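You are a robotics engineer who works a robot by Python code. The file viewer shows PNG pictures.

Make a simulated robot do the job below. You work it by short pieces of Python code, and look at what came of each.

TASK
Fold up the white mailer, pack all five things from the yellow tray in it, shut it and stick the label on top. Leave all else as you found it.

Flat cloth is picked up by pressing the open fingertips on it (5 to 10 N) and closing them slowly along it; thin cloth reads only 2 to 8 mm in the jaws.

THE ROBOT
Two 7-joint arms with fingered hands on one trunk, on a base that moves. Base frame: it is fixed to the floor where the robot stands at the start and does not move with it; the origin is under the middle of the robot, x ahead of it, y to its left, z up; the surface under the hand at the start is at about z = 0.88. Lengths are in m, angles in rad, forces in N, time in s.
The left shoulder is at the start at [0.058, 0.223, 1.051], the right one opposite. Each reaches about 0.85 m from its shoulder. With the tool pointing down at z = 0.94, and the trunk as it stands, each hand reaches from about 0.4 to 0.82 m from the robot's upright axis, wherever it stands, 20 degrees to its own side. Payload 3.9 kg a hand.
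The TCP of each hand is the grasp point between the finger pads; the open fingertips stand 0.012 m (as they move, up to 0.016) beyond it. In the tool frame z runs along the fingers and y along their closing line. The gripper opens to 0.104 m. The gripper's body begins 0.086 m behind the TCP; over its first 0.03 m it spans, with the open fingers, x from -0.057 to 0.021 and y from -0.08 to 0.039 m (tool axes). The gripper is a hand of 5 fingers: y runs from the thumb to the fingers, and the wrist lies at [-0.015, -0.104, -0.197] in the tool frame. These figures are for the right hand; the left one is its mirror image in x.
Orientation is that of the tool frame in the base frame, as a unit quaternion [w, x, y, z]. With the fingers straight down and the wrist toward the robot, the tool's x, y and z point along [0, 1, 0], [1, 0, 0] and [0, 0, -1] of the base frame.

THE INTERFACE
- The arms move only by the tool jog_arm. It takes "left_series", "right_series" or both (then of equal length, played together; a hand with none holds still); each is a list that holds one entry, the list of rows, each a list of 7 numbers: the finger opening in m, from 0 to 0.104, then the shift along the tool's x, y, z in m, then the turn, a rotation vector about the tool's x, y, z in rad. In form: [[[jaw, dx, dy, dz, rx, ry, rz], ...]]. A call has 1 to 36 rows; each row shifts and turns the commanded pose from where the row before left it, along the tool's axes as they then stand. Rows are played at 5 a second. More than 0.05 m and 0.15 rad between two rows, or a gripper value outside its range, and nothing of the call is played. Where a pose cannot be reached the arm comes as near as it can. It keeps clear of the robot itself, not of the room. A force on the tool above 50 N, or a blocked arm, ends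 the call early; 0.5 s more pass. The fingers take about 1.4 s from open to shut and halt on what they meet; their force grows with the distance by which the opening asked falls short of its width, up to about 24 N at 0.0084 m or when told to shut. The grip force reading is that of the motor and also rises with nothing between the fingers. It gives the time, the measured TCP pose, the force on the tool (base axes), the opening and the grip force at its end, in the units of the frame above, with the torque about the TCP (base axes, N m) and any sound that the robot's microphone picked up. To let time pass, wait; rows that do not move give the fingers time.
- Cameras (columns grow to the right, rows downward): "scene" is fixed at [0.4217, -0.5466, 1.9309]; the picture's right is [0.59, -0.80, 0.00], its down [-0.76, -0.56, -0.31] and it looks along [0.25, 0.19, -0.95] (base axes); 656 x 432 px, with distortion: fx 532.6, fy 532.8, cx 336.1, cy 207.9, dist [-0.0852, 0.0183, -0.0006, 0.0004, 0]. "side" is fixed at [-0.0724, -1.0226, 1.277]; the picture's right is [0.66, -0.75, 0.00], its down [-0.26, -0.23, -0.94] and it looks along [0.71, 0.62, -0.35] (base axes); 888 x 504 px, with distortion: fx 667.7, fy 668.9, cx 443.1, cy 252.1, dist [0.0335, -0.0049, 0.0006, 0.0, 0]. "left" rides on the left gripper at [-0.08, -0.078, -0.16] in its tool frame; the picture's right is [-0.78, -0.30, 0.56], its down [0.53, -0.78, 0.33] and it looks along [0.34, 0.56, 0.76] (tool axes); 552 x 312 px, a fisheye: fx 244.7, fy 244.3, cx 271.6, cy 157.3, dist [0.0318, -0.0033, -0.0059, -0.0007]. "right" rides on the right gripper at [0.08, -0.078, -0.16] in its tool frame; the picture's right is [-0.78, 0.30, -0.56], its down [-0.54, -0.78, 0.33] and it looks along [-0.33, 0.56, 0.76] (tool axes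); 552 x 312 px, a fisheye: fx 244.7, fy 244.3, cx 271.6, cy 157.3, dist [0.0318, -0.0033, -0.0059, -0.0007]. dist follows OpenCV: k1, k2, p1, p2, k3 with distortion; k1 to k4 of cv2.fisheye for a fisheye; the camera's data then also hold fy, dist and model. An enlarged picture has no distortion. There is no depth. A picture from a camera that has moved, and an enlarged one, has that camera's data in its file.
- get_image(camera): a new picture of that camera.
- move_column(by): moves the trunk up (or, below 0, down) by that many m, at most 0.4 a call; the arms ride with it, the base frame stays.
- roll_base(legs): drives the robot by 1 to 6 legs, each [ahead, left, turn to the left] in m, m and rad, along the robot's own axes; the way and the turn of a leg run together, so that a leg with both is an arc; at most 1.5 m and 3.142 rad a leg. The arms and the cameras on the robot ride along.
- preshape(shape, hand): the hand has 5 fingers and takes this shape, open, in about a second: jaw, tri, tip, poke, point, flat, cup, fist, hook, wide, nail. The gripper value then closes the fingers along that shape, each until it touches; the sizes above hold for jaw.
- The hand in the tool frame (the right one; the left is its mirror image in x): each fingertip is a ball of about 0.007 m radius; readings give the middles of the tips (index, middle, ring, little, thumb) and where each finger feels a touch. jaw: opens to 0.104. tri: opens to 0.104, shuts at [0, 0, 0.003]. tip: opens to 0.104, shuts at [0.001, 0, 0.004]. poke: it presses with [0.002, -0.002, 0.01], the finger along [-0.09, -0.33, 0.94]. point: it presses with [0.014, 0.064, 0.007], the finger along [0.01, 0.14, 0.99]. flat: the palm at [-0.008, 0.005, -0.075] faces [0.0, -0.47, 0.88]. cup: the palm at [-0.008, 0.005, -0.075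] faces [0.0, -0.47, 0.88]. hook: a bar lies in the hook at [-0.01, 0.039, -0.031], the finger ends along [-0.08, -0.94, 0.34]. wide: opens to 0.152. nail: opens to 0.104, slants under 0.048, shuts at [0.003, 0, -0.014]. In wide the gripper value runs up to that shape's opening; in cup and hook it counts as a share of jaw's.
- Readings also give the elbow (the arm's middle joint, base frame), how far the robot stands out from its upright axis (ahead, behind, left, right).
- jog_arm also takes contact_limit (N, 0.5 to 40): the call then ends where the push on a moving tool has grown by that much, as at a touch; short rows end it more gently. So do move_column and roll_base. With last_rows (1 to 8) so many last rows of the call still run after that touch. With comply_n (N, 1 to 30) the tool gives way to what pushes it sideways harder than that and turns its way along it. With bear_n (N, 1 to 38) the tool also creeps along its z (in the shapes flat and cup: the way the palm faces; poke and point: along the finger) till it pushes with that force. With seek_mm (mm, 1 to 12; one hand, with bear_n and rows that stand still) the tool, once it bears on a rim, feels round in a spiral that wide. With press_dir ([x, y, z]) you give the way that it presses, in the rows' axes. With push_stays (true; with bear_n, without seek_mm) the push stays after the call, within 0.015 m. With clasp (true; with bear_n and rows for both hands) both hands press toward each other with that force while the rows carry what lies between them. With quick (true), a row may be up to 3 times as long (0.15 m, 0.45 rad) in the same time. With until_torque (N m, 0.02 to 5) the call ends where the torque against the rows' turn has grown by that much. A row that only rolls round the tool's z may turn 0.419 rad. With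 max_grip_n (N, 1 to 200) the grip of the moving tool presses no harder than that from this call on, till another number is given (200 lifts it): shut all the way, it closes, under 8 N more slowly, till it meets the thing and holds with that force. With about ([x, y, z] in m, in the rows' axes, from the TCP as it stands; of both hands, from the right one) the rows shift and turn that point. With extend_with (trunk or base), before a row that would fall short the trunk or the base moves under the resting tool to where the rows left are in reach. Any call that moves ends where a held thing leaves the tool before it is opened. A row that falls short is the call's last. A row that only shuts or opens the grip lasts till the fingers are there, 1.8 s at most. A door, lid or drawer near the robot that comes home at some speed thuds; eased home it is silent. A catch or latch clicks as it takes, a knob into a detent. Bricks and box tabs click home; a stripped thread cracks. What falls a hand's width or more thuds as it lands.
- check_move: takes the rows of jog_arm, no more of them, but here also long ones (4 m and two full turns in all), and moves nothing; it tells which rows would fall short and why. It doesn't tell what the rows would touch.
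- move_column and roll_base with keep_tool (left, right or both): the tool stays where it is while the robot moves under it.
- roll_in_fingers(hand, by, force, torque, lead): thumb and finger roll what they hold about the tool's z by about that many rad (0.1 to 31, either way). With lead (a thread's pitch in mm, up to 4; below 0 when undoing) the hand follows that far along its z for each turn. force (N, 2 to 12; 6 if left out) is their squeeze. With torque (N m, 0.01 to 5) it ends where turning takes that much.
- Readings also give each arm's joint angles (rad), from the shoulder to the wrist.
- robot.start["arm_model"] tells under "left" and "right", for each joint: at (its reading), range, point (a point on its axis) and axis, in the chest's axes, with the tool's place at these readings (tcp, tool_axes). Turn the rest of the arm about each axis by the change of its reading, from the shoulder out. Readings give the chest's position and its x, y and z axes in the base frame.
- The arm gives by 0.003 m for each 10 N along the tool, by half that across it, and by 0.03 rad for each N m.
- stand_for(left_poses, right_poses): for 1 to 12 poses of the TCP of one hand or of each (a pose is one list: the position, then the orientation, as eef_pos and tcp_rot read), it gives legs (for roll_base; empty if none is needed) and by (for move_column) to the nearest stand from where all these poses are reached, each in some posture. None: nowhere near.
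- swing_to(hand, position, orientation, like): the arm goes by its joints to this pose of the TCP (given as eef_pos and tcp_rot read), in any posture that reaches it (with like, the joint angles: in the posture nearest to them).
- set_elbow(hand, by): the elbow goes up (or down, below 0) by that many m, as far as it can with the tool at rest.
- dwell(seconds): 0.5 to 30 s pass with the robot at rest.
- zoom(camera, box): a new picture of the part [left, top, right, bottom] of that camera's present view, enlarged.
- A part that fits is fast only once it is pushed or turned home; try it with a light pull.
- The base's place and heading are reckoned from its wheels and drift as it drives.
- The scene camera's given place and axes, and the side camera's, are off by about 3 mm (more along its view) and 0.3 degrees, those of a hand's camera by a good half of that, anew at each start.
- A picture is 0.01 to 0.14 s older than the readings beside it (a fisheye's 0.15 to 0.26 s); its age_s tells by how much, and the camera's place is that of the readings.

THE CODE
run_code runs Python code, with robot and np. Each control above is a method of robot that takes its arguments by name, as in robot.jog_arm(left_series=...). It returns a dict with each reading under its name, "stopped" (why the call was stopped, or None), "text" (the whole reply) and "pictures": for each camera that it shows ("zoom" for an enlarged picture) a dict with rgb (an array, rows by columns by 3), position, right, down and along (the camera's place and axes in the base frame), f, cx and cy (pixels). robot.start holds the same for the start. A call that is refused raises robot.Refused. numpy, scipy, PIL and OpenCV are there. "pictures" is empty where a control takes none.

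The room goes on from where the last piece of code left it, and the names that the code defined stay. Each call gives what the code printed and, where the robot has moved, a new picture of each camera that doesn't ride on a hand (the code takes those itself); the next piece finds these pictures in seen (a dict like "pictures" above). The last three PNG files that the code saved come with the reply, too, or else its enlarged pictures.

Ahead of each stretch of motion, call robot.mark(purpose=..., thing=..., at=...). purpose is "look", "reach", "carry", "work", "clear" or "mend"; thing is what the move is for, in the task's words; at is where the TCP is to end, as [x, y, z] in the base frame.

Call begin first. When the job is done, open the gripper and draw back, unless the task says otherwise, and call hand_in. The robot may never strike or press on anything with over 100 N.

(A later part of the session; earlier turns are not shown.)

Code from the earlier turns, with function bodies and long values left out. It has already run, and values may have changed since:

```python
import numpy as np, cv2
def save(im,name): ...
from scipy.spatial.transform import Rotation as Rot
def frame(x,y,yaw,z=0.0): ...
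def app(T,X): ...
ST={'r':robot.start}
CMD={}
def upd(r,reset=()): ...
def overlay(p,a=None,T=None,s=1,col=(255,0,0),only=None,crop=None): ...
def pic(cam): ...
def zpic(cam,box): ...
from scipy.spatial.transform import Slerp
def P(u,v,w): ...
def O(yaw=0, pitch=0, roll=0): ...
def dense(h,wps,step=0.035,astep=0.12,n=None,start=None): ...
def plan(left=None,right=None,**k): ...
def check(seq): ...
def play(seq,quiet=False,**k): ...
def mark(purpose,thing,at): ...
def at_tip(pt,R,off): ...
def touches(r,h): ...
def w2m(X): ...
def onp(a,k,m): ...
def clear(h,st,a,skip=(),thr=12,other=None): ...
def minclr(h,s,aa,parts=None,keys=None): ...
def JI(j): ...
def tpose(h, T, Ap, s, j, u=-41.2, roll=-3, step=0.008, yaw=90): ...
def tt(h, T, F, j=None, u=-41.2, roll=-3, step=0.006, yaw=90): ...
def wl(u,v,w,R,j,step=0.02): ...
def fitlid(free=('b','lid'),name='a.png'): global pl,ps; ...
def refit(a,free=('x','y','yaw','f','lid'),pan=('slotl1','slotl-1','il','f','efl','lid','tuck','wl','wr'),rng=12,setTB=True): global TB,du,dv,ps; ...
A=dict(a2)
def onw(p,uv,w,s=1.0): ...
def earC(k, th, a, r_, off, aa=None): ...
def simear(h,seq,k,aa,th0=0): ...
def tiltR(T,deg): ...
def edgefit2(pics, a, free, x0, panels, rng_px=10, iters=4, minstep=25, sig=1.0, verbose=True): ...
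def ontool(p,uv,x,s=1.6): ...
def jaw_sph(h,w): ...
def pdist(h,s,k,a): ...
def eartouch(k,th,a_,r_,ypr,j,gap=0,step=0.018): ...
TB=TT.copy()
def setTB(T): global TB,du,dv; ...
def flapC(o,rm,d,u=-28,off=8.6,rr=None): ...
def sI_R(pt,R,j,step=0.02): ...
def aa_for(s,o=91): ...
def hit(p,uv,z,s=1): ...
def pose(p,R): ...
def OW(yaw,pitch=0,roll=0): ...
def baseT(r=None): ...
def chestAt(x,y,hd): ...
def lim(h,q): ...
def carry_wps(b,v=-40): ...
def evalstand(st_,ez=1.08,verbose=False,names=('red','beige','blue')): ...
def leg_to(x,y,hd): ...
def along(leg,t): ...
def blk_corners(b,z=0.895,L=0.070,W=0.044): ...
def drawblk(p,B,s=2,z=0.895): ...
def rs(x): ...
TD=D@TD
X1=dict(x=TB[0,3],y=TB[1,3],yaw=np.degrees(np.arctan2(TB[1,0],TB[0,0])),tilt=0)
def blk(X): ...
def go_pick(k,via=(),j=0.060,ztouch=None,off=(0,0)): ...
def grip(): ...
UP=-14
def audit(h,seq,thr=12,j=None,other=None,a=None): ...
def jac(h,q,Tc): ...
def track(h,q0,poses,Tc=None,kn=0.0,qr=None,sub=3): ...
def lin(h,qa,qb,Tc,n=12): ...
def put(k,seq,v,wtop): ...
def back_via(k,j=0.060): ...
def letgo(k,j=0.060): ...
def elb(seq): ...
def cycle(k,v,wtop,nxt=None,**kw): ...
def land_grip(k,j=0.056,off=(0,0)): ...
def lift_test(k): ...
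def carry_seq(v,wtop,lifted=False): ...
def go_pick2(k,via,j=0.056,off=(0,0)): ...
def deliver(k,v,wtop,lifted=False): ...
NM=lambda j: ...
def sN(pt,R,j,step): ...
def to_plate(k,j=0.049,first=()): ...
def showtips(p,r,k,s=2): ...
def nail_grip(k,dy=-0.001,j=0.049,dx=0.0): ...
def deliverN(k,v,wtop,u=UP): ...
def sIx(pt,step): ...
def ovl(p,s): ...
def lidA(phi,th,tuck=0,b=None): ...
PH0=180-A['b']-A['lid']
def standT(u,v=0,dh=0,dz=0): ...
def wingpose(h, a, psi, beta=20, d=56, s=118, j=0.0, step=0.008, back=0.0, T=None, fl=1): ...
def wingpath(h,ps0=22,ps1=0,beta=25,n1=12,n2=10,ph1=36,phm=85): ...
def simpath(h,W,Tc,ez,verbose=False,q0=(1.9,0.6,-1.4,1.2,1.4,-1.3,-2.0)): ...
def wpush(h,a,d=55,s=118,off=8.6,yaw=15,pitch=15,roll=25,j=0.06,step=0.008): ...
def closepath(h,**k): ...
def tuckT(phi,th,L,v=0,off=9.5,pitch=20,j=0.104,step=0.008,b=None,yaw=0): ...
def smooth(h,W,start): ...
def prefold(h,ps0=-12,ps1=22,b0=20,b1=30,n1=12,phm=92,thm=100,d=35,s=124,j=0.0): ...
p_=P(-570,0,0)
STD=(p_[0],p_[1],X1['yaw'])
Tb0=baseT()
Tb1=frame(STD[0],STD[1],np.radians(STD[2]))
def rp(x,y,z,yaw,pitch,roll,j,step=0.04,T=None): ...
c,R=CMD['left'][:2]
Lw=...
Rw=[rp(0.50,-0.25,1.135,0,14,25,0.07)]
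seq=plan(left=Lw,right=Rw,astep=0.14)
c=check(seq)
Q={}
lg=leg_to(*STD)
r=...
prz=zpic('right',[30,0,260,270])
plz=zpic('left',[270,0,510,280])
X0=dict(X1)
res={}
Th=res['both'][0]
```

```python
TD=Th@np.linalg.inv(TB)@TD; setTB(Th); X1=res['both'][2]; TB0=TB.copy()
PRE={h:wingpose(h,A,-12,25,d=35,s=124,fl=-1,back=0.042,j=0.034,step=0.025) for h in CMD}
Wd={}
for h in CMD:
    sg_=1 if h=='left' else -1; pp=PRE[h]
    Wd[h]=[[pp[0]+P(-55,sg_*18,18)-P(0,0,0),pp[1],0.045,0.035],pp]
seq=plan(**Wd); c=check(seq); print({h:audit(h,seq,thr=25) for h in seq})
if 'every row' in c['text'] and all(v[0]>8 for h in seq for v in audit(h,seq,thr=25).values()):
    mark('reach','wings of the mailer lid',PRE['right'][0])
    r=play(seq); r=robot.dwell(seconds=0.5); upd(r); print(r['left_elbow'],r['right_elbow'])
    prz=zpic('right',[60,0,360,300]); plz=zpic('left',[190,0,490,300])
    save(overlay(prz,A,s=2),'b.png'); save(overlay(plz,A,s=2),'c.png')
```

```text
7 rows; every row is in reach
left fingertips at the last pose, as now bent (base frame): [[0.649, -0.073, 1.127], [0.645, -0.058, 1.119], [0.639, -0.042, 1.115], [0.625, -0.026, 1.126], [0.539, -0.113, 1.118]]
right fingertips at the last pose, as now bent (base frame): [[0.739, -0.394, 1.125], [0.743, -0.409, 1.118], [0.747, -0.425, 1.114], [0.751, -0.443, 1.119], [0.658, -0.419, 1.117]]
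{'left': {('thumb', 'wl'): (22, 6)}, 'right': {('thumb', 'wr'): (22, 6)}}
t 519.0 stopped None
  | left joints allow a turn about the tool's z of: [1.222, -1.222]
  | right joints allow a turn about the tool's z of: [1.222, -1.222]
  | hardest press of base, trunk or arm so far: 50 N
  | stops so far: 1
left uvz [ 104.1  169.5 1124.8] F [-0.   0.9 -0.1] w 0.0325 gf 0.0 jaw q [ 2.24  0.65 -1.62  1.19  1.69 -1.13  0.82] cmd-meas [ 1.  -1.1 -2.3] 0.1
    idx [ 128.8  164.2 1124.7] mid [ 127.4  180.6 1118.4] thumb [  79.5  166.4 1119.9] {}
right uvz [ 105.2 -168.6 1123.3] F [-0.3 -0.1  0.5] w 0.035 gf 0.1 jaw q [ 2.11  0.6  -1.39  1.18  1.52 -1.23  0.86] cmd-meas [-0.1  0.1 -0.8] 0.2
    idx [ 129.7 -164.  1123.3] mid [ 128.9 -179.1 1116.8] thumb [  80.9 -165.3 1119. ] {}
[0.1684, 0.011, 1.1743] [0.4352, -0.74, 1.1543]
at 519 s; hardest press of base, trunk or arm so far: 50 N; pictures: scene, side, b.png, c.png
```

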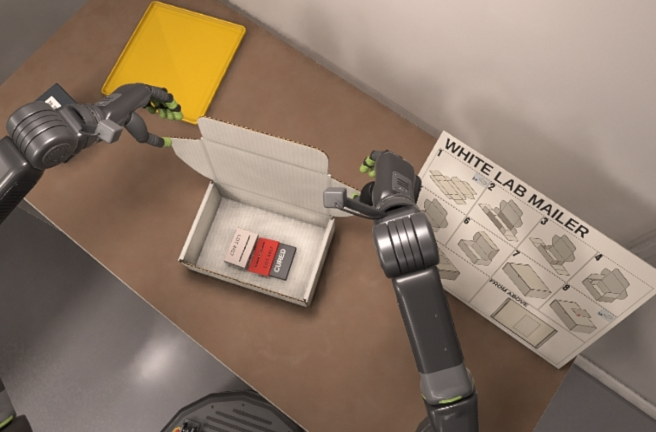

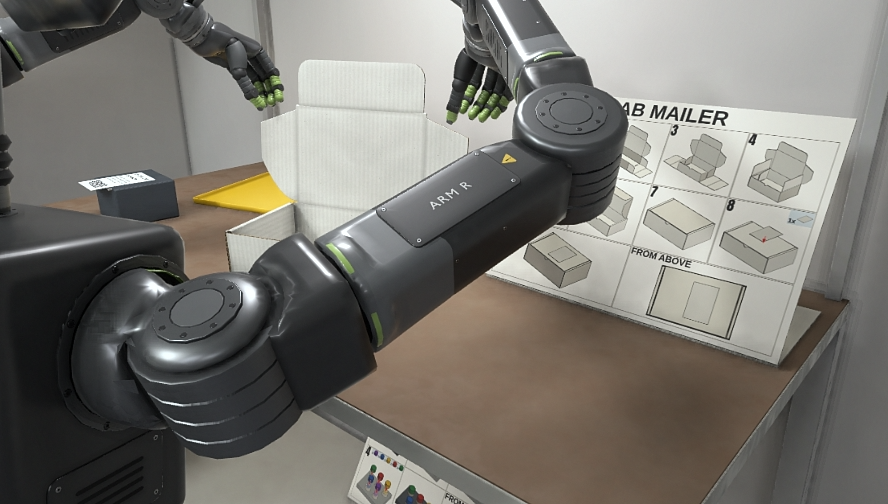

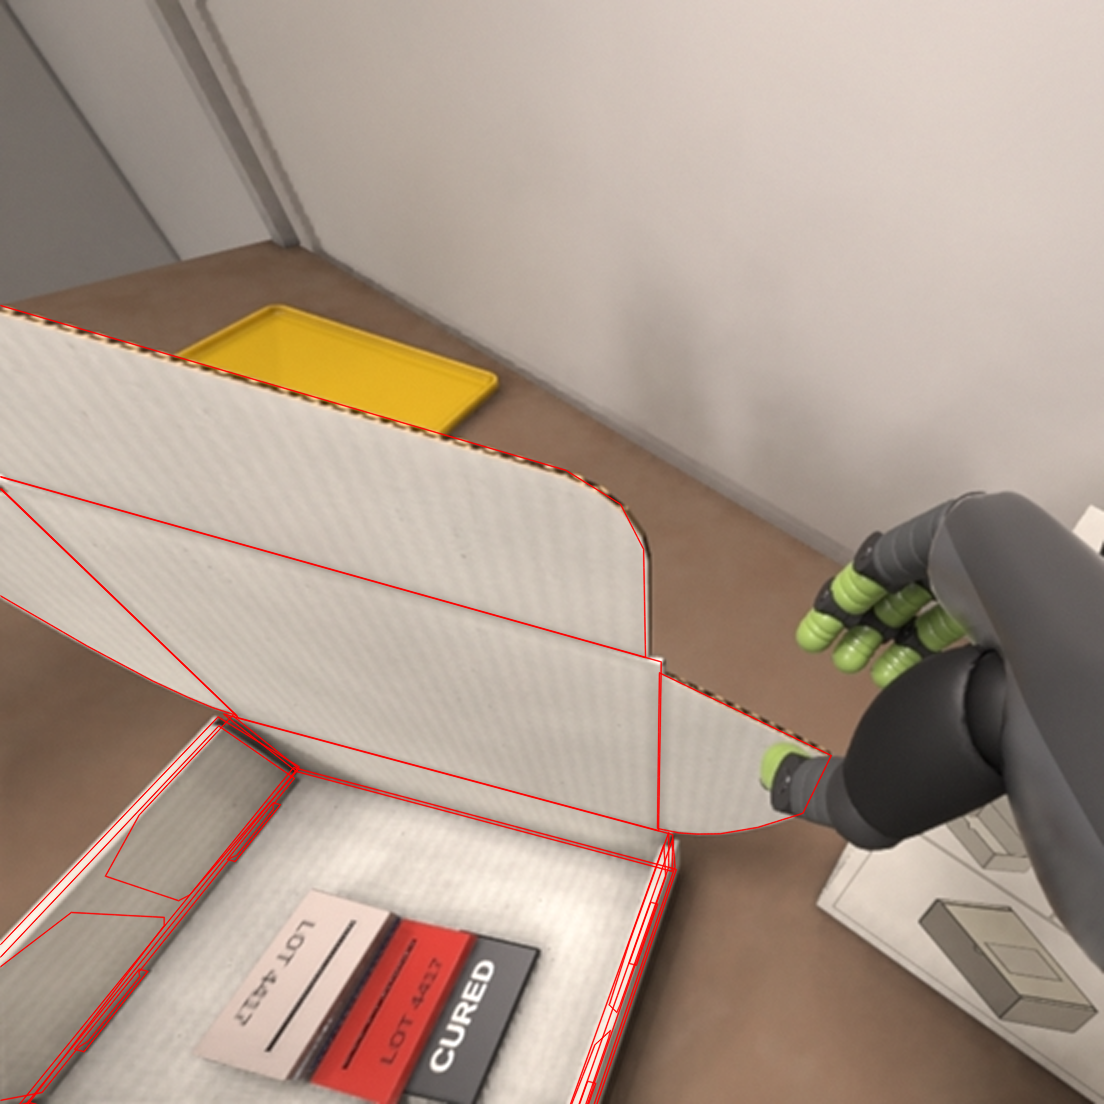

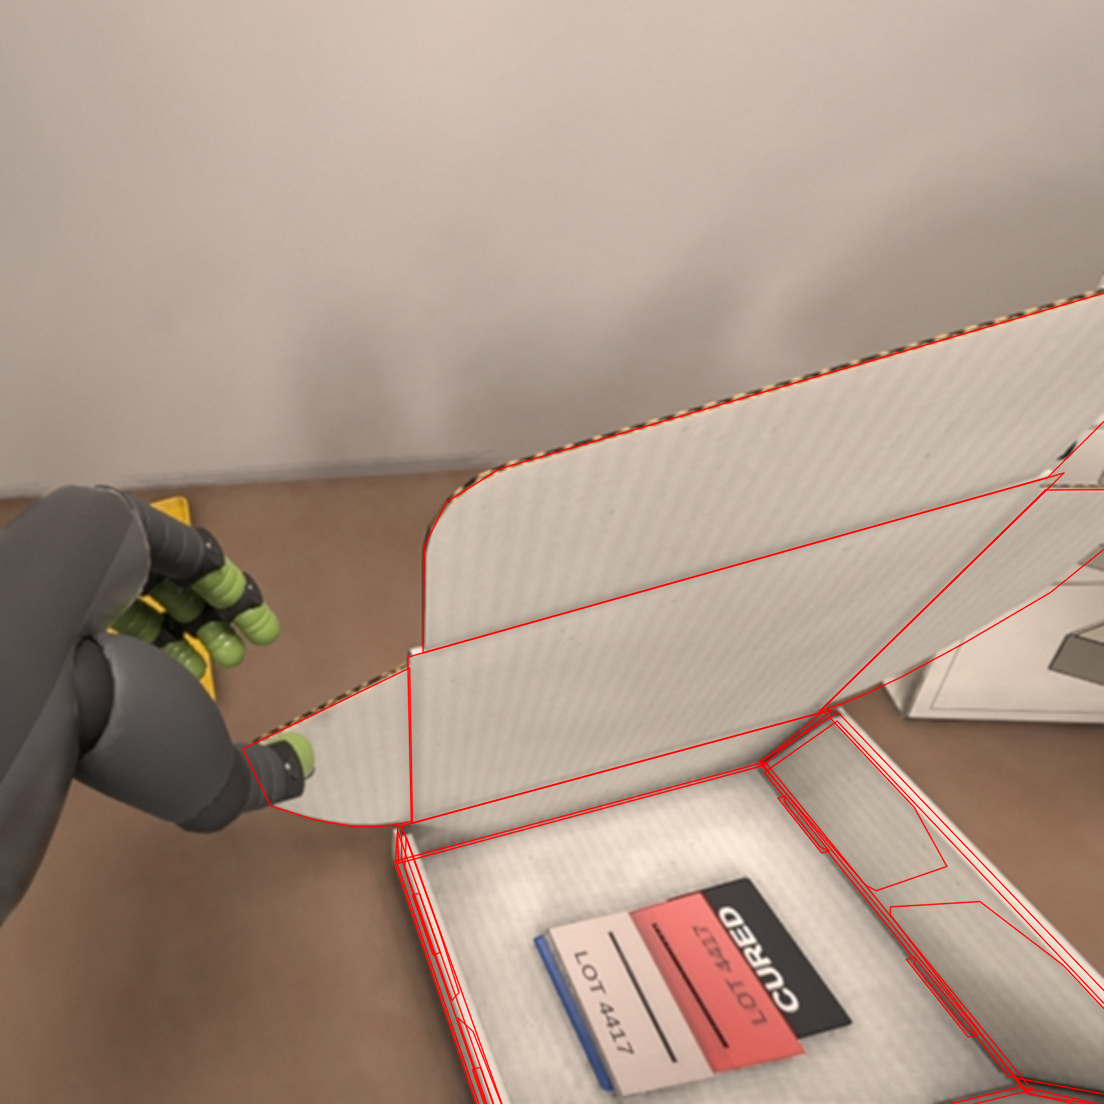

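```python
PF={h:prefold(h,b0=25,b1=30,thm=102) for h in CMD}
seq=plan(**{h:[PF[h][0][:2]+[0.028,0.014]] for h in CMD})
for h in seq: seq[h]+=[PF[h][0][:2]+[jj] for jj in (0.015,0.0,0.0)]
c=check(plan(**{h:PF[h] for h in CMD},astep=0.1))
if 'every row' in c['text']:
    mark('reach','wings of the mailer lid',PF['right'][0][0])
    r=play(seq,max_grip_n=10); print(touches(r,'left'),touches(r,'right'))
    ok=all(0.0005<r[h+'_gripper_width']<0.008 or True for h in CMD) and all(np.linalg.norm(r[h+'_contact_force'])<8 for h in CMD)
    if ok:
        mark('work','wings of the mailer lid',PF['right'][-1][0])
        r=play(plan(**{h:PF[h][1:5] for h in CMD},astep=0.08)); print(touches(r,'left'),touches(r,'right'))
        a=lidA(PH0+(92-PH0)/3,34)
        ps=zpic('scene',[150,100,390,320]); save(overlay(ps,a,s=2),'a.png')
        save(overlay(zpic('right',[100,40,360,300]),a,s=2),'b.png'); save(overlay(zpic('left',[190,40,450,300]),a,s=2),'c.png')
```

```text
22 rows; every row is in reach
left fingertips at the last pose, as now bent (base frame): [[0.564, -0.139, 1.079], [0.551, -0.146, 1.071], [0.536, -0.152, 1.066], [0.517, -0.157, 1.068], [0.575, -0.185, 1.093]]
right fingertips at the last pose, as now bent (base frame): [[0.647, -0.388, 1.079], [0.632, -0.389, 1.071], [0.616, -0.393, 1.066], [0.598, -0.402, 1.068], [0.627, -0.344, 1.093]]
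t 522.6 stopped None
  | left joints allow a turn about the tool's z of: [1.396, -1.396]
  | right joints allow a turn about the tool's z of: [1.396, -1.396]
  | hardest press of base, trunk or arm so far: 50 N
  | stops so far: 1
left uvz [  98.   151.6 1085.7] F [-0.3 -0.2 -0.1] w 0.0012 gf 10.2 jaw q [ 2.19  0.68 -1.64  1.32  1.62 -1.06  0.92] cmd-meas [ 2.7 -0.8 -1. ] 0.1
    idx [ 103.7  144.9 1085.2] mid [ 102.7  159.9 1077.3] thumb [  90.1  149.2 1083.4] {'left_touch': [[-0.0064, 0.0, 0.0037], [0.0107, -0.0004, 0.0026], [0.0271, -0.001, -0.0017], None, [-0.0006, -0.0028, 0.0034]]}
right uvz [  99.2 -150.2 1085.6] F [-0.4 -0.3  0.1] w 0.0003 gf 9.9 jaw q [ 2.05  0.62 -1.41  1.31  1.46 -1.18  0.95] cmd-meas [ 1.4 -0.5 -0.9] 0.1
    idx [ 104.9 -143.6 1084.6] mid [ 104.7 -159.8 1079. ] thumb [  91.5 -148.  1082.4] {'right_touch': [[0.0061, 0.001, 0.0036], [-0.0107, 0.0005, 0.002], [-0.0271, 0.0, -0.0008], None, [0.0007, -0.0031, 0.0043]]}
{'idx': [98.6, 144.2, 203.0], 'mid': [97.3, 160.1, 196.8], 'ring': [95.5, 176.7, 193.8], 'th': [95.6, 149.4, 200.7]} {'idx': [100.9, -143.3, 203.0], 'mid': [99.4, -159.1, 197.3], 'ring': [97.8, -175.1, 193.0], 'th': [96.6, -147.5, 199.8]}
t 524.6 stopped None
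  | left joints allow a turn about the tool's z of: [2.269, -1.222]
  | right joints allow a turn about the tool's z of: [1.222, -2.269]
  | hardest press of base, trunk or arm so far: 50 N
  | stops so far: 1
left uvz [  76.2  146.4 1088.4] F [ 0.4  2.5 -1.6] w 0.0 gf 9.9 jaw q [ 2.33  0.58 -1.77  1.4   1.48 -1.34  1.58] cmd-meas [ 1.4 -1.9 -1.6] 0.2
    idx [  83.5  142.2 1086.8] mid [  75.1  155.5 1079.5] thumb [  69.3  140.1 1086.9] {'left_touch': [[-0.0056, -0.001, 0.0045], [0.0119, 0.0001, 0.0035], [0.028, 0.0009, 0.0], None, [-0.0001, -0.003, 0.0029]]}
right uvz [  77.6 -145.9 1088.7] F [-0.4 -3.7 -0.2] w 0.0002 gf 9.9 jaw q [ 2.18  0.54 -1.53  1.38  1.33 -1.47  1.59] cmd-meas [-0.   1.5 -1.9] 0.3
    idx [  85.2 -142.5 1087.1] mid [  77.2 -154.5 1081.6] thumb [  70.8 -140.8 1086.2] {'right_touch': [[0.0057, -0.001, 0.0044], [-0.011, 0.0009, 0.0027], [-0.0278, 0.0015, -0.0003], None, [0.0003, -0.0034, 0.0025]]}
{'idx': [79.1, 140.0, 204.6], 'mid': [70.5, 154.0, 198.4], 'ring': [61.9, 167.7, 195.1], 'th': [74.3, 143.6, 204.0]} {'idx': [80.6, -139.5, 205.0], 'mid': [73.0, -153.7, 199.8], 'ring': [63.9, -167.6, 195.7], 'th': [75.4, -142.9, 204.7]}
at 525 s; hardest press of base, trunk or arm so far: 50 N; pictures: scene, side, a.png, b.png, c.png
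```

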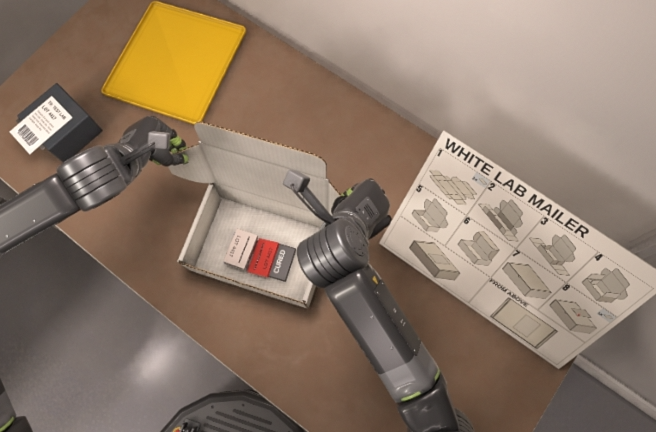

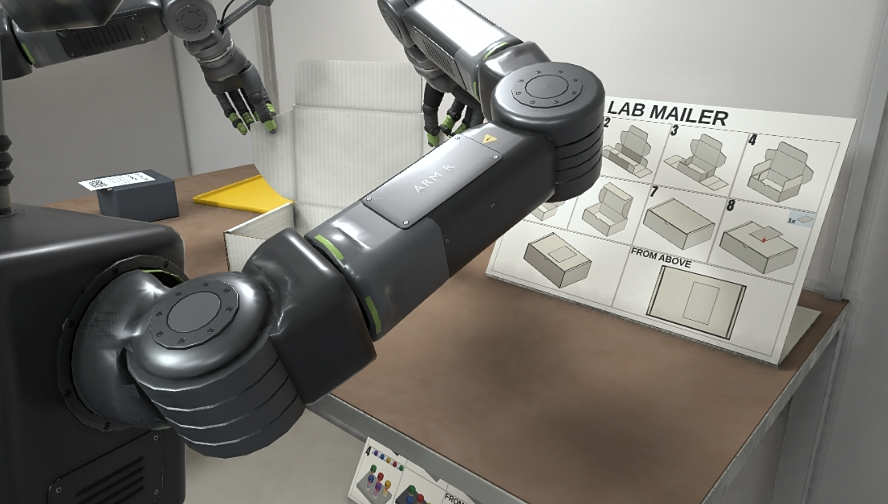

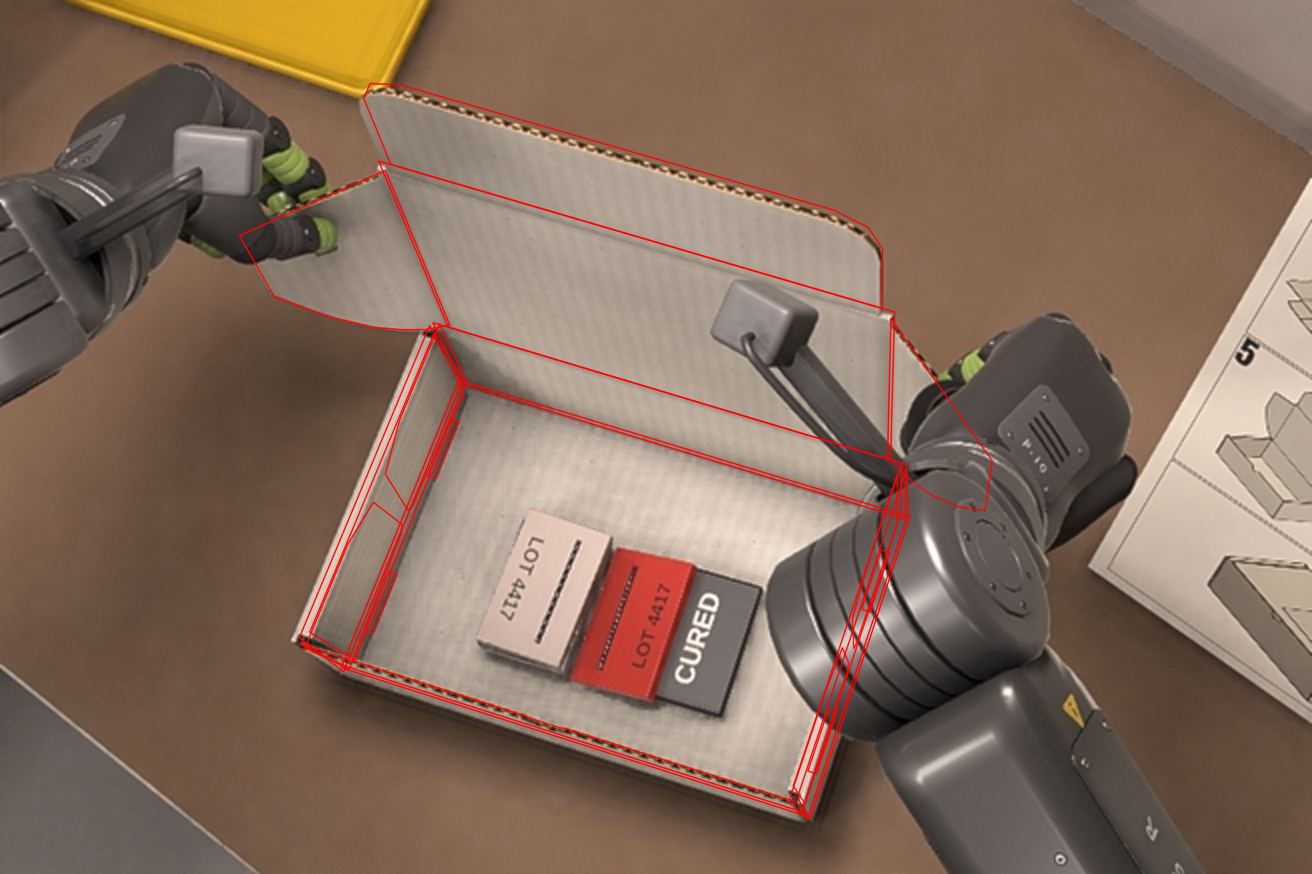

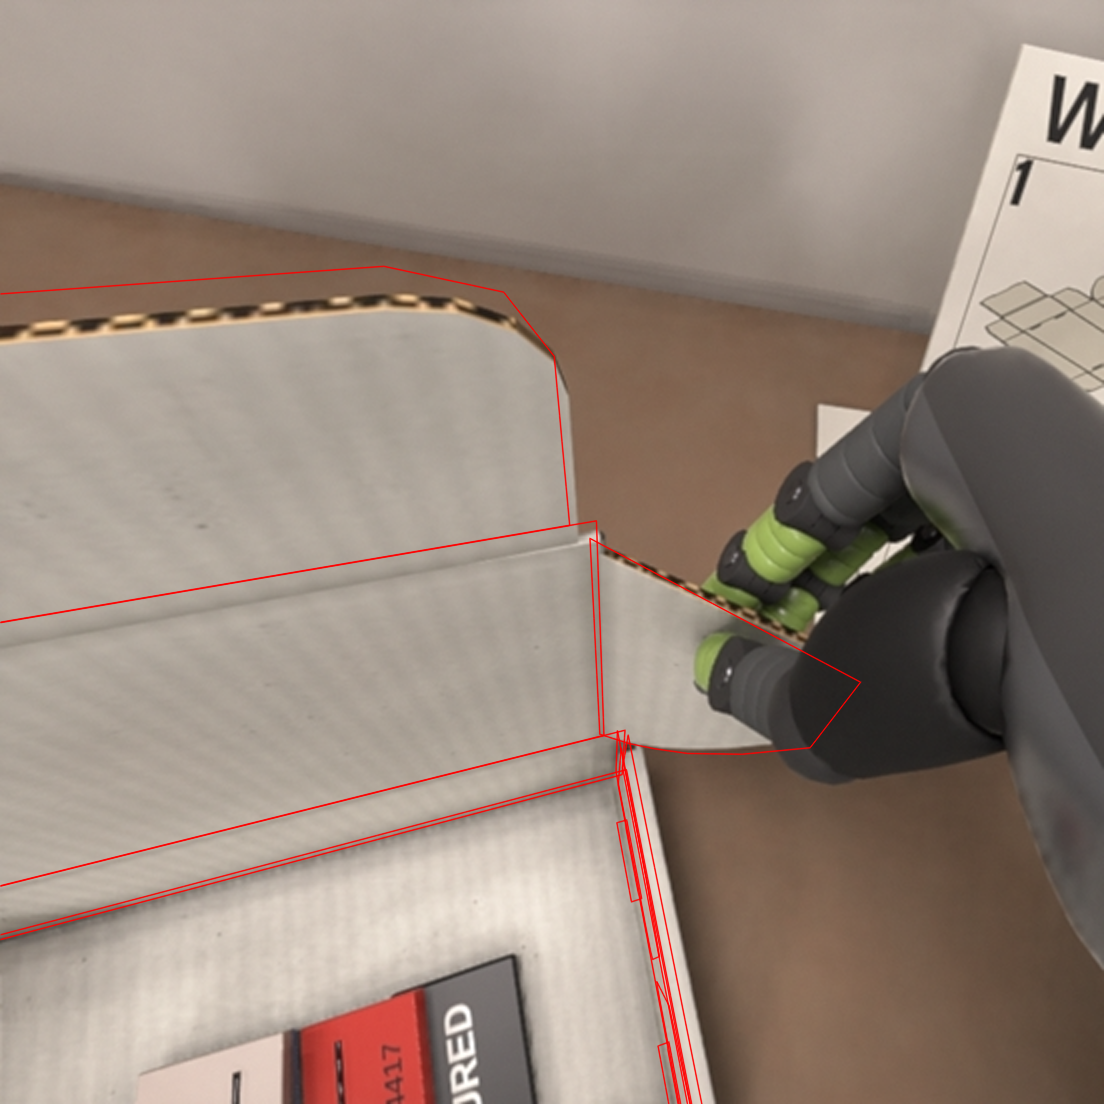

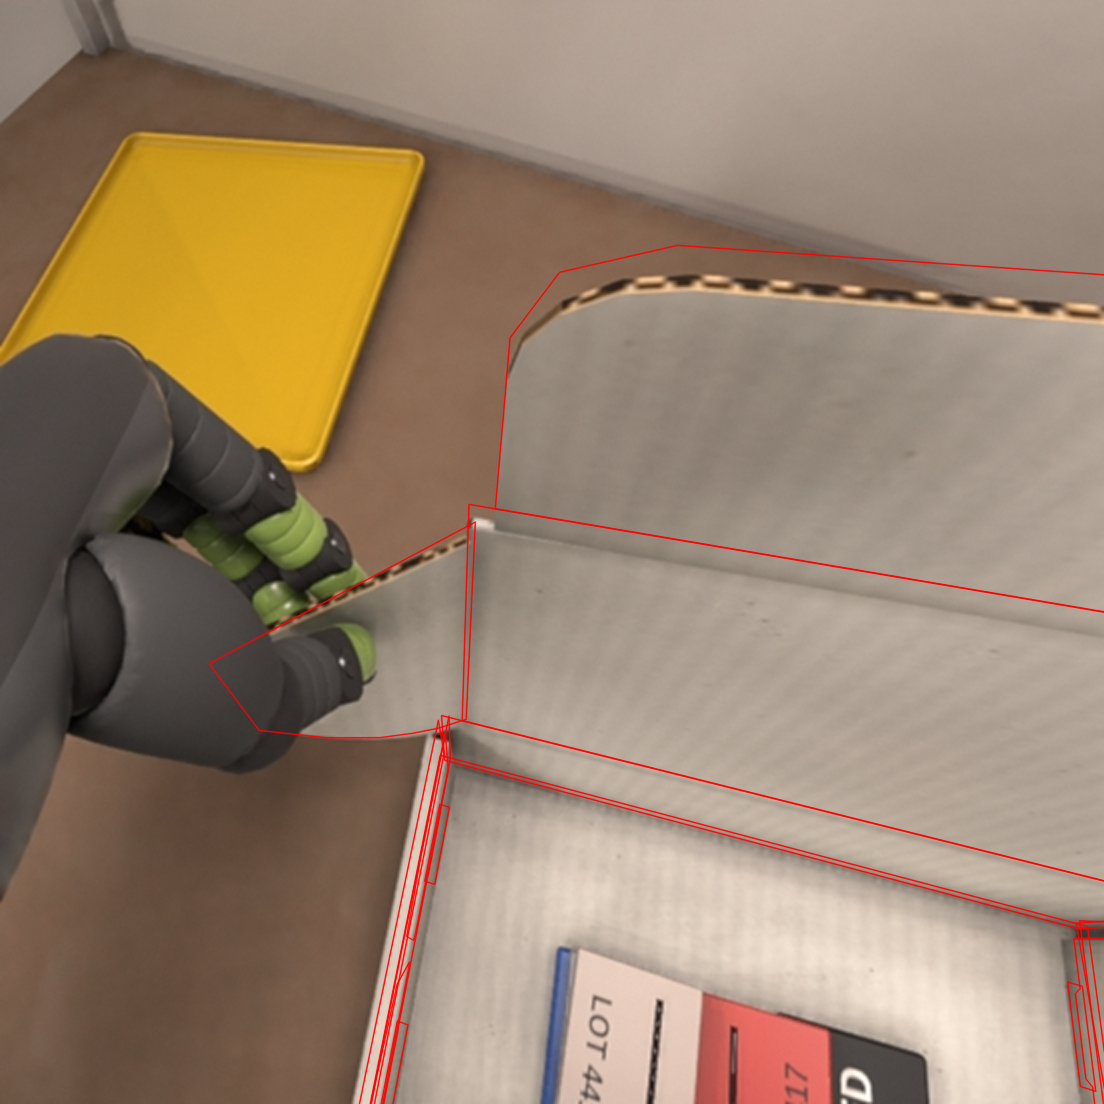

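```python
r=play(plan(**{h:PF[h][5:] for h in CMD},astep=0.09)); print(touches(r,'left'),touches(r,'right'),r['left_elbow'],r['right_elbow'])
r=robot.dwell(seconds=0.5); upd(r); print(r['left_mean force'],r['right_mean force'],r['left_wrist_torque'],r['right_wrist_torque'])
a=lidA(92,102)
ps=zpic('scene',[150,100,390,320]); save(overlay(ps,a,s=2),'a.png')
prz=zpic('right',[100,40,360,300]); plz=zpic('left',[190,40,450,300])
save(overlay(prz,a,s=2),'b.png'); save(overlay(plz,a,s=2),'c.png')
```

```text
t 527.5 stopped None
  | left joints allow a turn about the tool's z of: [2.269, -0.873]
  | right joints allow a turn about the tool's z of: [0.524, -2.269]
  | hardest press of base, trunk or arm so far: 50 N
  | stops so far: 1
left uvz [  54.5  108.9 1087.9] F [ 0.   2.9 -1.4] w 0.0 gf 10.1 jaw q [ 2.36  0.3  -1.83  1.28  1.59 -1.74  2.7 ] cmd-meas [ 0.9 -1.1 -1.5] 0.3
    idx [  61.2  115.  1085.4] mid [  46.4  110.3 1078.6] thumb [  56.6  100.  1088.7] {'left_touch': [[-0.0058, 0.0015, 0.0055], [0.0126, 0.0017, 0.0067], [0.0269, -0.0018, 0.0022], None, [0.0, -0.005, -0.0014]]}
right uvz [  54.4 -108.2 1086.9] F [-0.7 -3.  -1.4] w 0.0002 gf 9.4 jaw q [ 2.23  0.26 -1.61  1.24  1.42 -1.87  2.71] cmd-meas [ 0.9  0.4 -0.5] 0.5
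    idx [  62.7 -113.1 1085.8] mid [  46.7 -111.4 1076.8] thumb [  56.8  -98.9 1087.9] {'right_touch': [[0.0071, 0.0016, 0.0063], [-0.0112, 0.0018, 0.0059], [-0.0267, 0.001, 0.0015], None, [0.0005, -0.0031, -0.0003]]}
{'idx': [62.2, 109.9, 203.6], 'mid': [46.9, 106.5, 193.9], 'ring': [32.4, 101.8, 192.0], 'th': [53.9, 104.5, 208.6]} {'idx': [63.7, -109.4, 202.6], 'mid': [47.7, -106.3, 194.2], 'ring': [32.1, -103.9, 190.8], 'th': [54.8, -105.5, 206.4]} [0.2204, -0.0864, 1.2296] [0.4219, -0.6377, 1.1998]
[-0.76, 2.78, -0.96] [0.32, -2.78, -0.13] [0.09, 0.11, 0.03] [-0.1, 0.01, 0.01]
at 528 s; hardest press of base, trunk or arm so far: 50 N; pictures: scene, side, a.png, b.png, c.png
```

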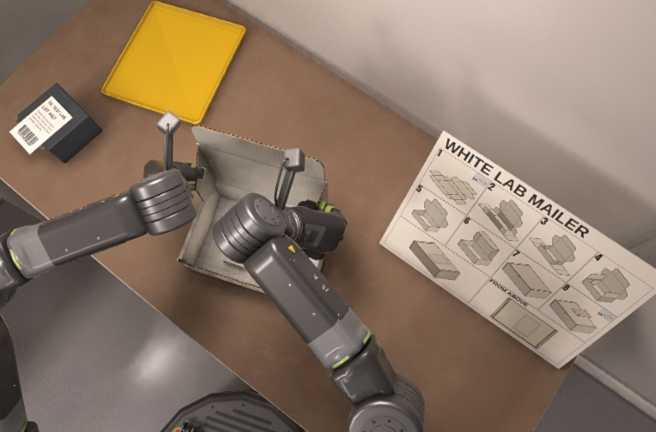

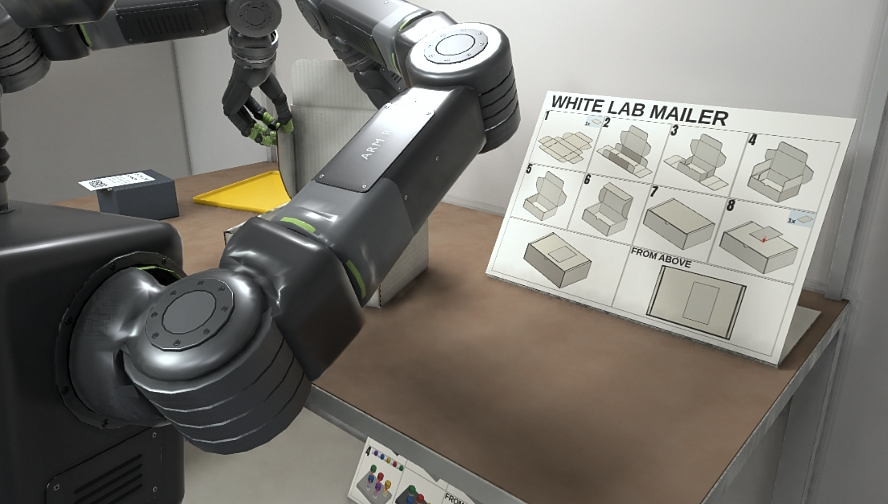

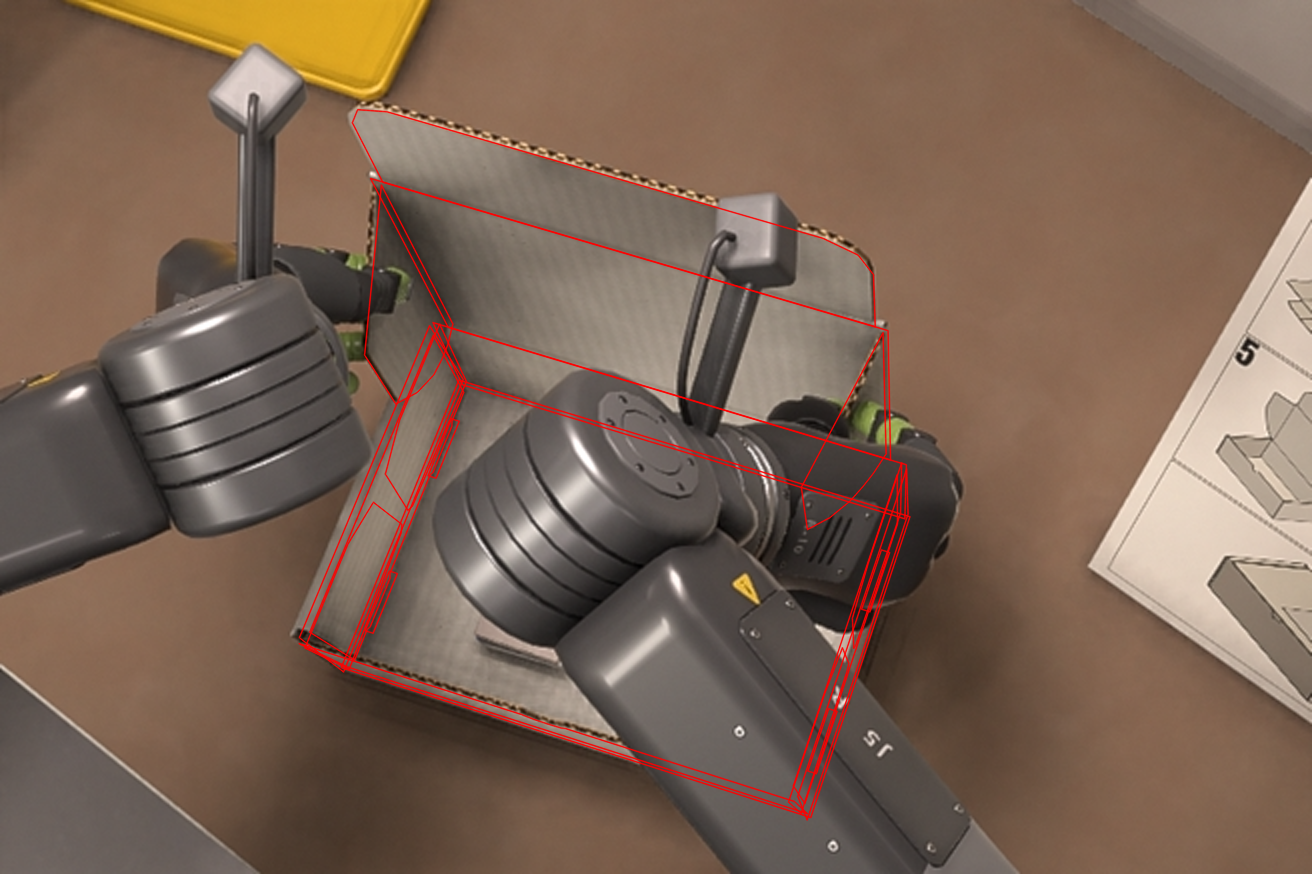

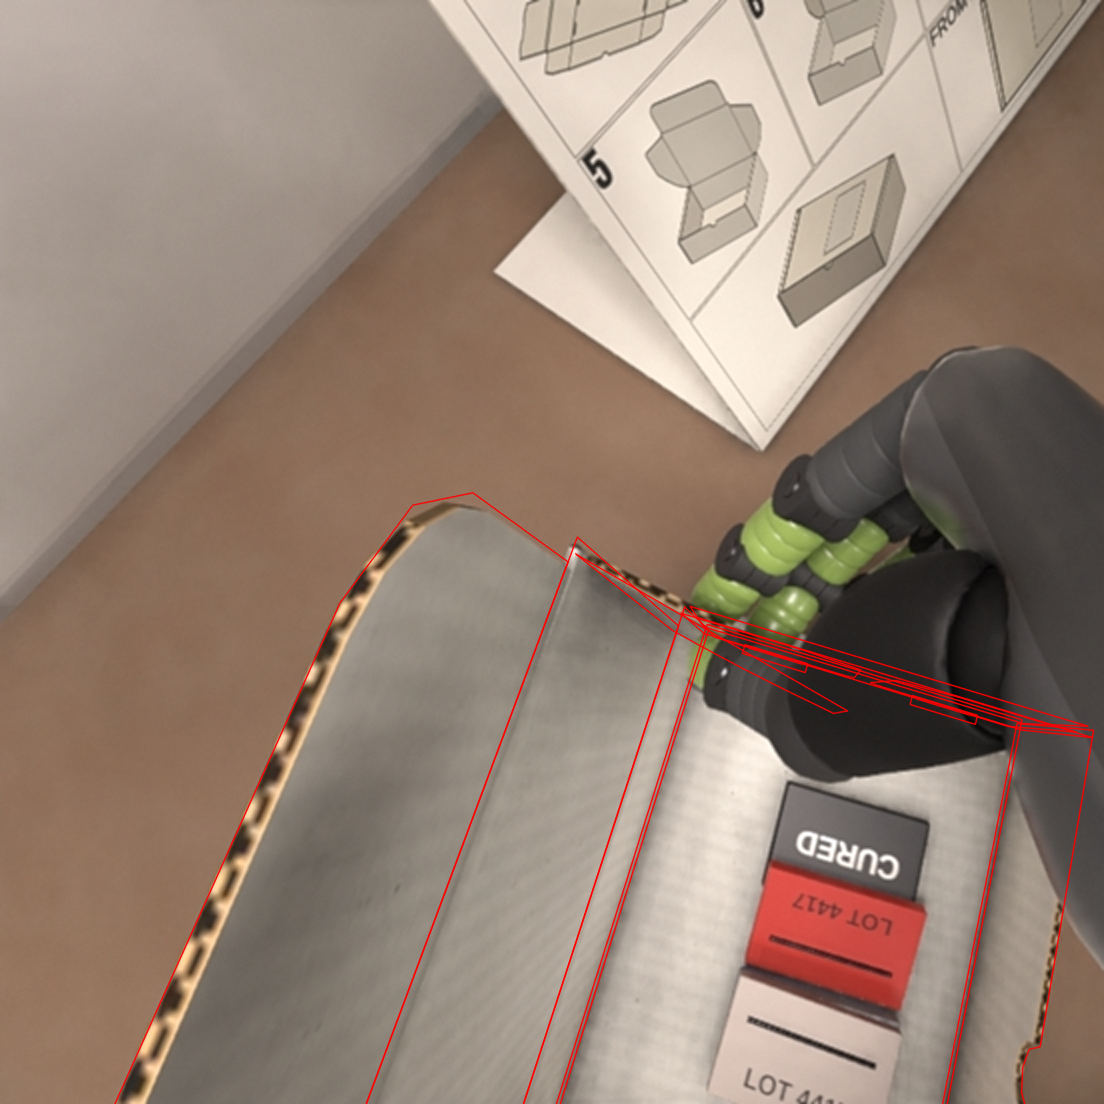

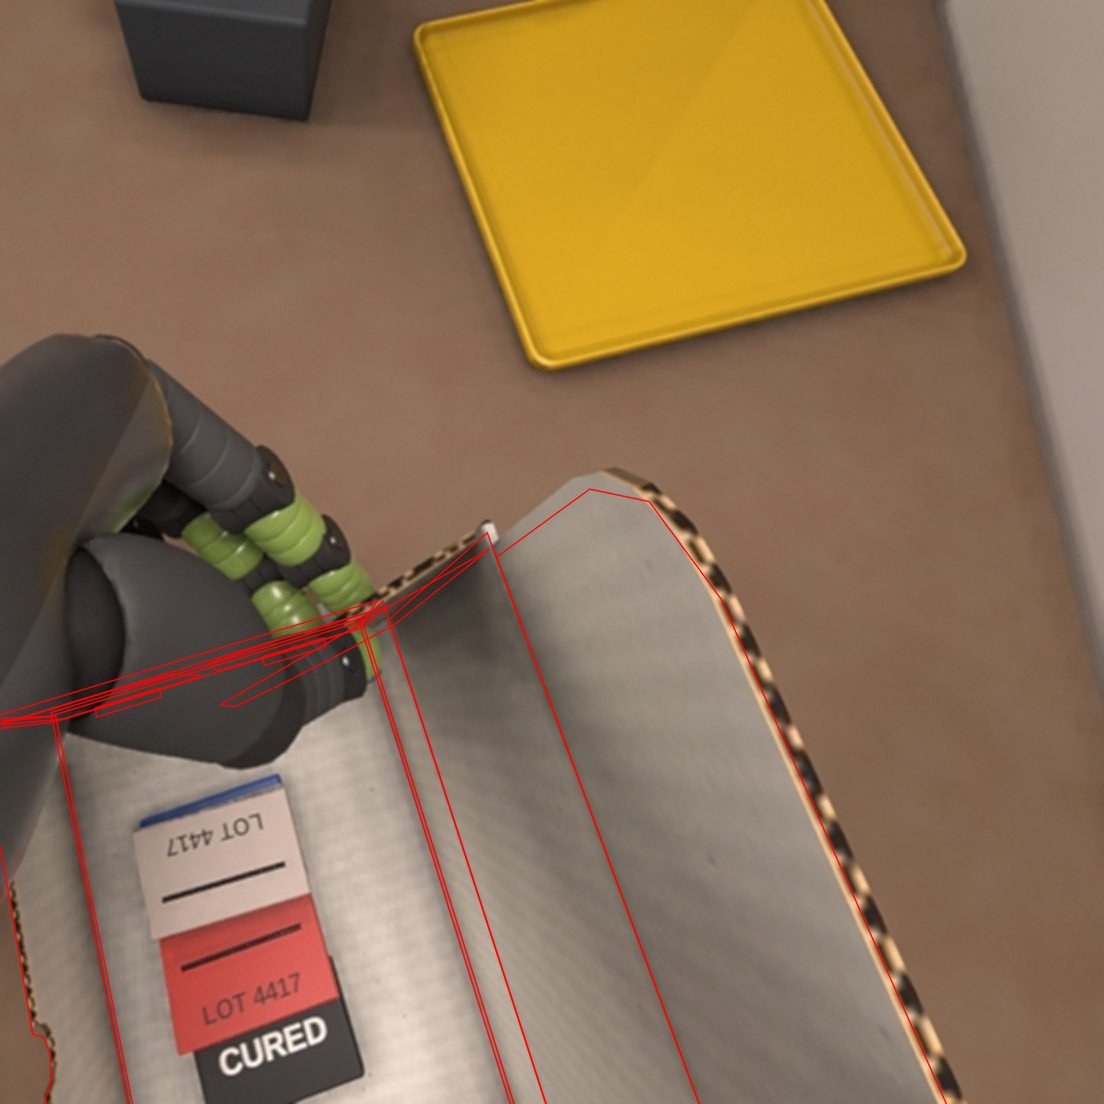

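```python
def idxpose(h,a,R,d,s,off,j,step=0.008):
    sg_=1 if h=='left' else -1; pt=onp(a,'w'+h[0],(160+s,sg_*(114.5+d),-1.25-off)); return [at_tip(pt,R,JI(j)*[-sg_,1,1]),R,j,step]
RP={h:wpush(h,lidA(92,50))[1] for h in CMD}
UW={}
for h in CMD:
    sl_=Slerp([0,1],Rot.from_matrix([CMD[h][1],RP[h]])); UW[h]=[]
    for t,th,d,s,j,ph in ((0.0,100,29.5,126.5,0.006,92),(0.2,84,30,126,0.018,92.5),(0.42,62,32,126,0.036,93.5),(0.62,44,38,125,0.052,94),(0.82,38,48,124,0.06,94),(1,39,54,123,0.06,94)):
        w=idxpose(h,lidA(ph,th),sl_(t).as_matrix(),d,s,8.6,j,0.01); UW[h].append(w)
        if h=='right': print(t,np.round(w2m(w[0])),clear(h,w,lidA(ph,max(th,52)),thr=16))
print(np.round(w2m(CMD['right'][0])))
seq=plan(**UW,astep=0.11); c=check(seq)
```

```text
0.0 [  54. -108.  207.] [('thumb', 'wr', 2), ('fing', 'wr', -1)]
0.2 [  51. -113.  207.] [('thumb', 'wr', 13), ('fing', 'wr', 0)]
0.42 [  48. -123.  205.] [('fing', 'wr', 0)]
0.62 [  43. -139.  200.] [('fing', 'wr', 5)]
0.82 [  36. -161.  195.] [('fing', 'wr', 11)]
1 [  35. -177.  192.] [('fing', 'wr', 12)]
[  55. -108.  204.]
18 rows; every row is in reach
left fingertips at the last pose, as now bent (base frame): [[0.531, -0.109, 1.075], [0.53, -0.093, 1.069], [0.529, -0.078, 1.065], [0.525, -0.059, 1.069], [0.516, -0.105, 1.07]]
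right fingertips at the last pose, as now bent (base frame): [[0.636, -0.431, 1.076], [0.648, -0.443, 1.069], [0.657, -0.457, 1.066], [0.663, -0.475, 1.069], [0.628, -0.444, 1.07]]
at 528 s; hardest press of base, trunk or arm so far: 50 N; pictures: scene, side
```

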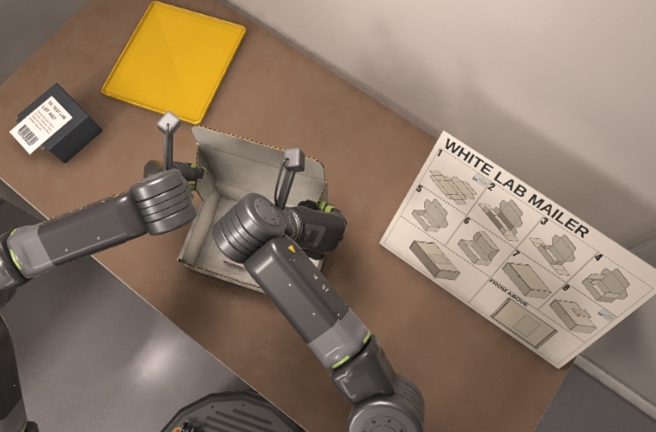

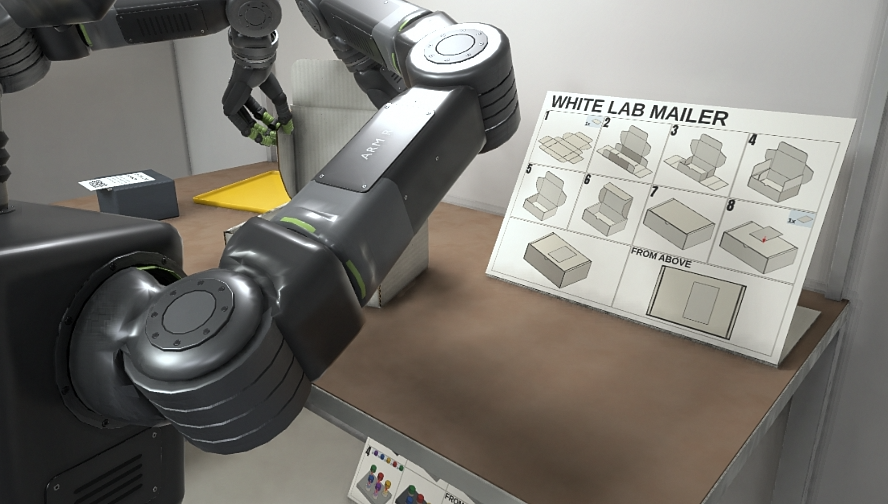

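```python
for h in seq: seq[h]=[UW[h][0][:2]+[0.008]]+[s[:2]+[max(s[2],0.008)] for s in seq[h]]
mark('work','wings of the mailer lid',UW['right'][-1][0])
r=play(seq); r=robot.dwell(seconds=0.5); upd(r); print(touches(r,'left'),touches(r,'right'),r['left_elbow'],r['right_elbow'])
ps=zpic('scene',[150,100,390,320]); prz=zpic('right',[60,0,360,300]); plz=zpic('left',[190,0,490,300])
T_,aa,d_=edgefit2([ps,prz,plz],lidA(94,52),['x','y','yaw','lid','wl','wr'],X1,['wr','wl','tuck','f','or','ol'],rng_px=14,iters=6,minstep=12)
save(overlay(ps,aa,T=T_,s=2),'a.png'); save(overlay(prz,aa,T=T_,s=2),'b.png'); save(overlay(plz,aa,T=T_,s=2),'c.png'); print(X1)
```

```text
t 532.2 stopped None
  | left joints allow a turn about the tool's z of: [1.745, -2.443]
  | right joints allow a turn about the tool's z of: [2.443, -1.745]
  | hardest press of base, trunk or arm so far: 50 N
  | stops so far: 1
left uvz [  33.9  178.3 1074.7] F [ 0.1  1.1 -0.3] w 0.0595 gf 0.0 jaw q [ 2.16  0.97 -1.64  1.6   1.84 -0.84  0.48] cmd-meas [ 1.1 -0.8 -0.7] 0.3
    idx [  66.8  162.1 1083.1] mid [  73.1  176.4 1076.8] thumb [  -1.1  186.6 1061.9] {}
right uvz [  34.3 -177.5 1074.4] F [0.4 0.2 0.4] w 0.0591 gf 0.1 jaw q [ 2.06  0.93 -1.5   1.61  1.74 -0.89  0.55] cmd-meas [ 0.7  0.  -0.4] 0.4
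    idx [  66.8 -161.2 1083.7] mid [  72.2 -175.3 1076.2] thumb [-1.0000e-01 -1.8590e+02  1.0619e+03] {}
{} {} [0.092, 0.0656, 1.1304] [0.4021, -0.8384, 1.1157]
{'x': 0.5464, 'y': -0.2791, 'yaw': 17.7389, 'lid': 1.8209, 'wl': 56.5806, 'wr': 48.5267} n 571 inl 406 med 0.76
{'x': np.float64(0.5473336260159608), 'y': np.float64(-0.2823604050374393), 'yaw': np.float64(18.186642108864365), 'tilt': 0}
at 533 s; hardest press of base, trunk or arm so far: 50 N; pictures: scene, side, a.png, b.png, c.png
```

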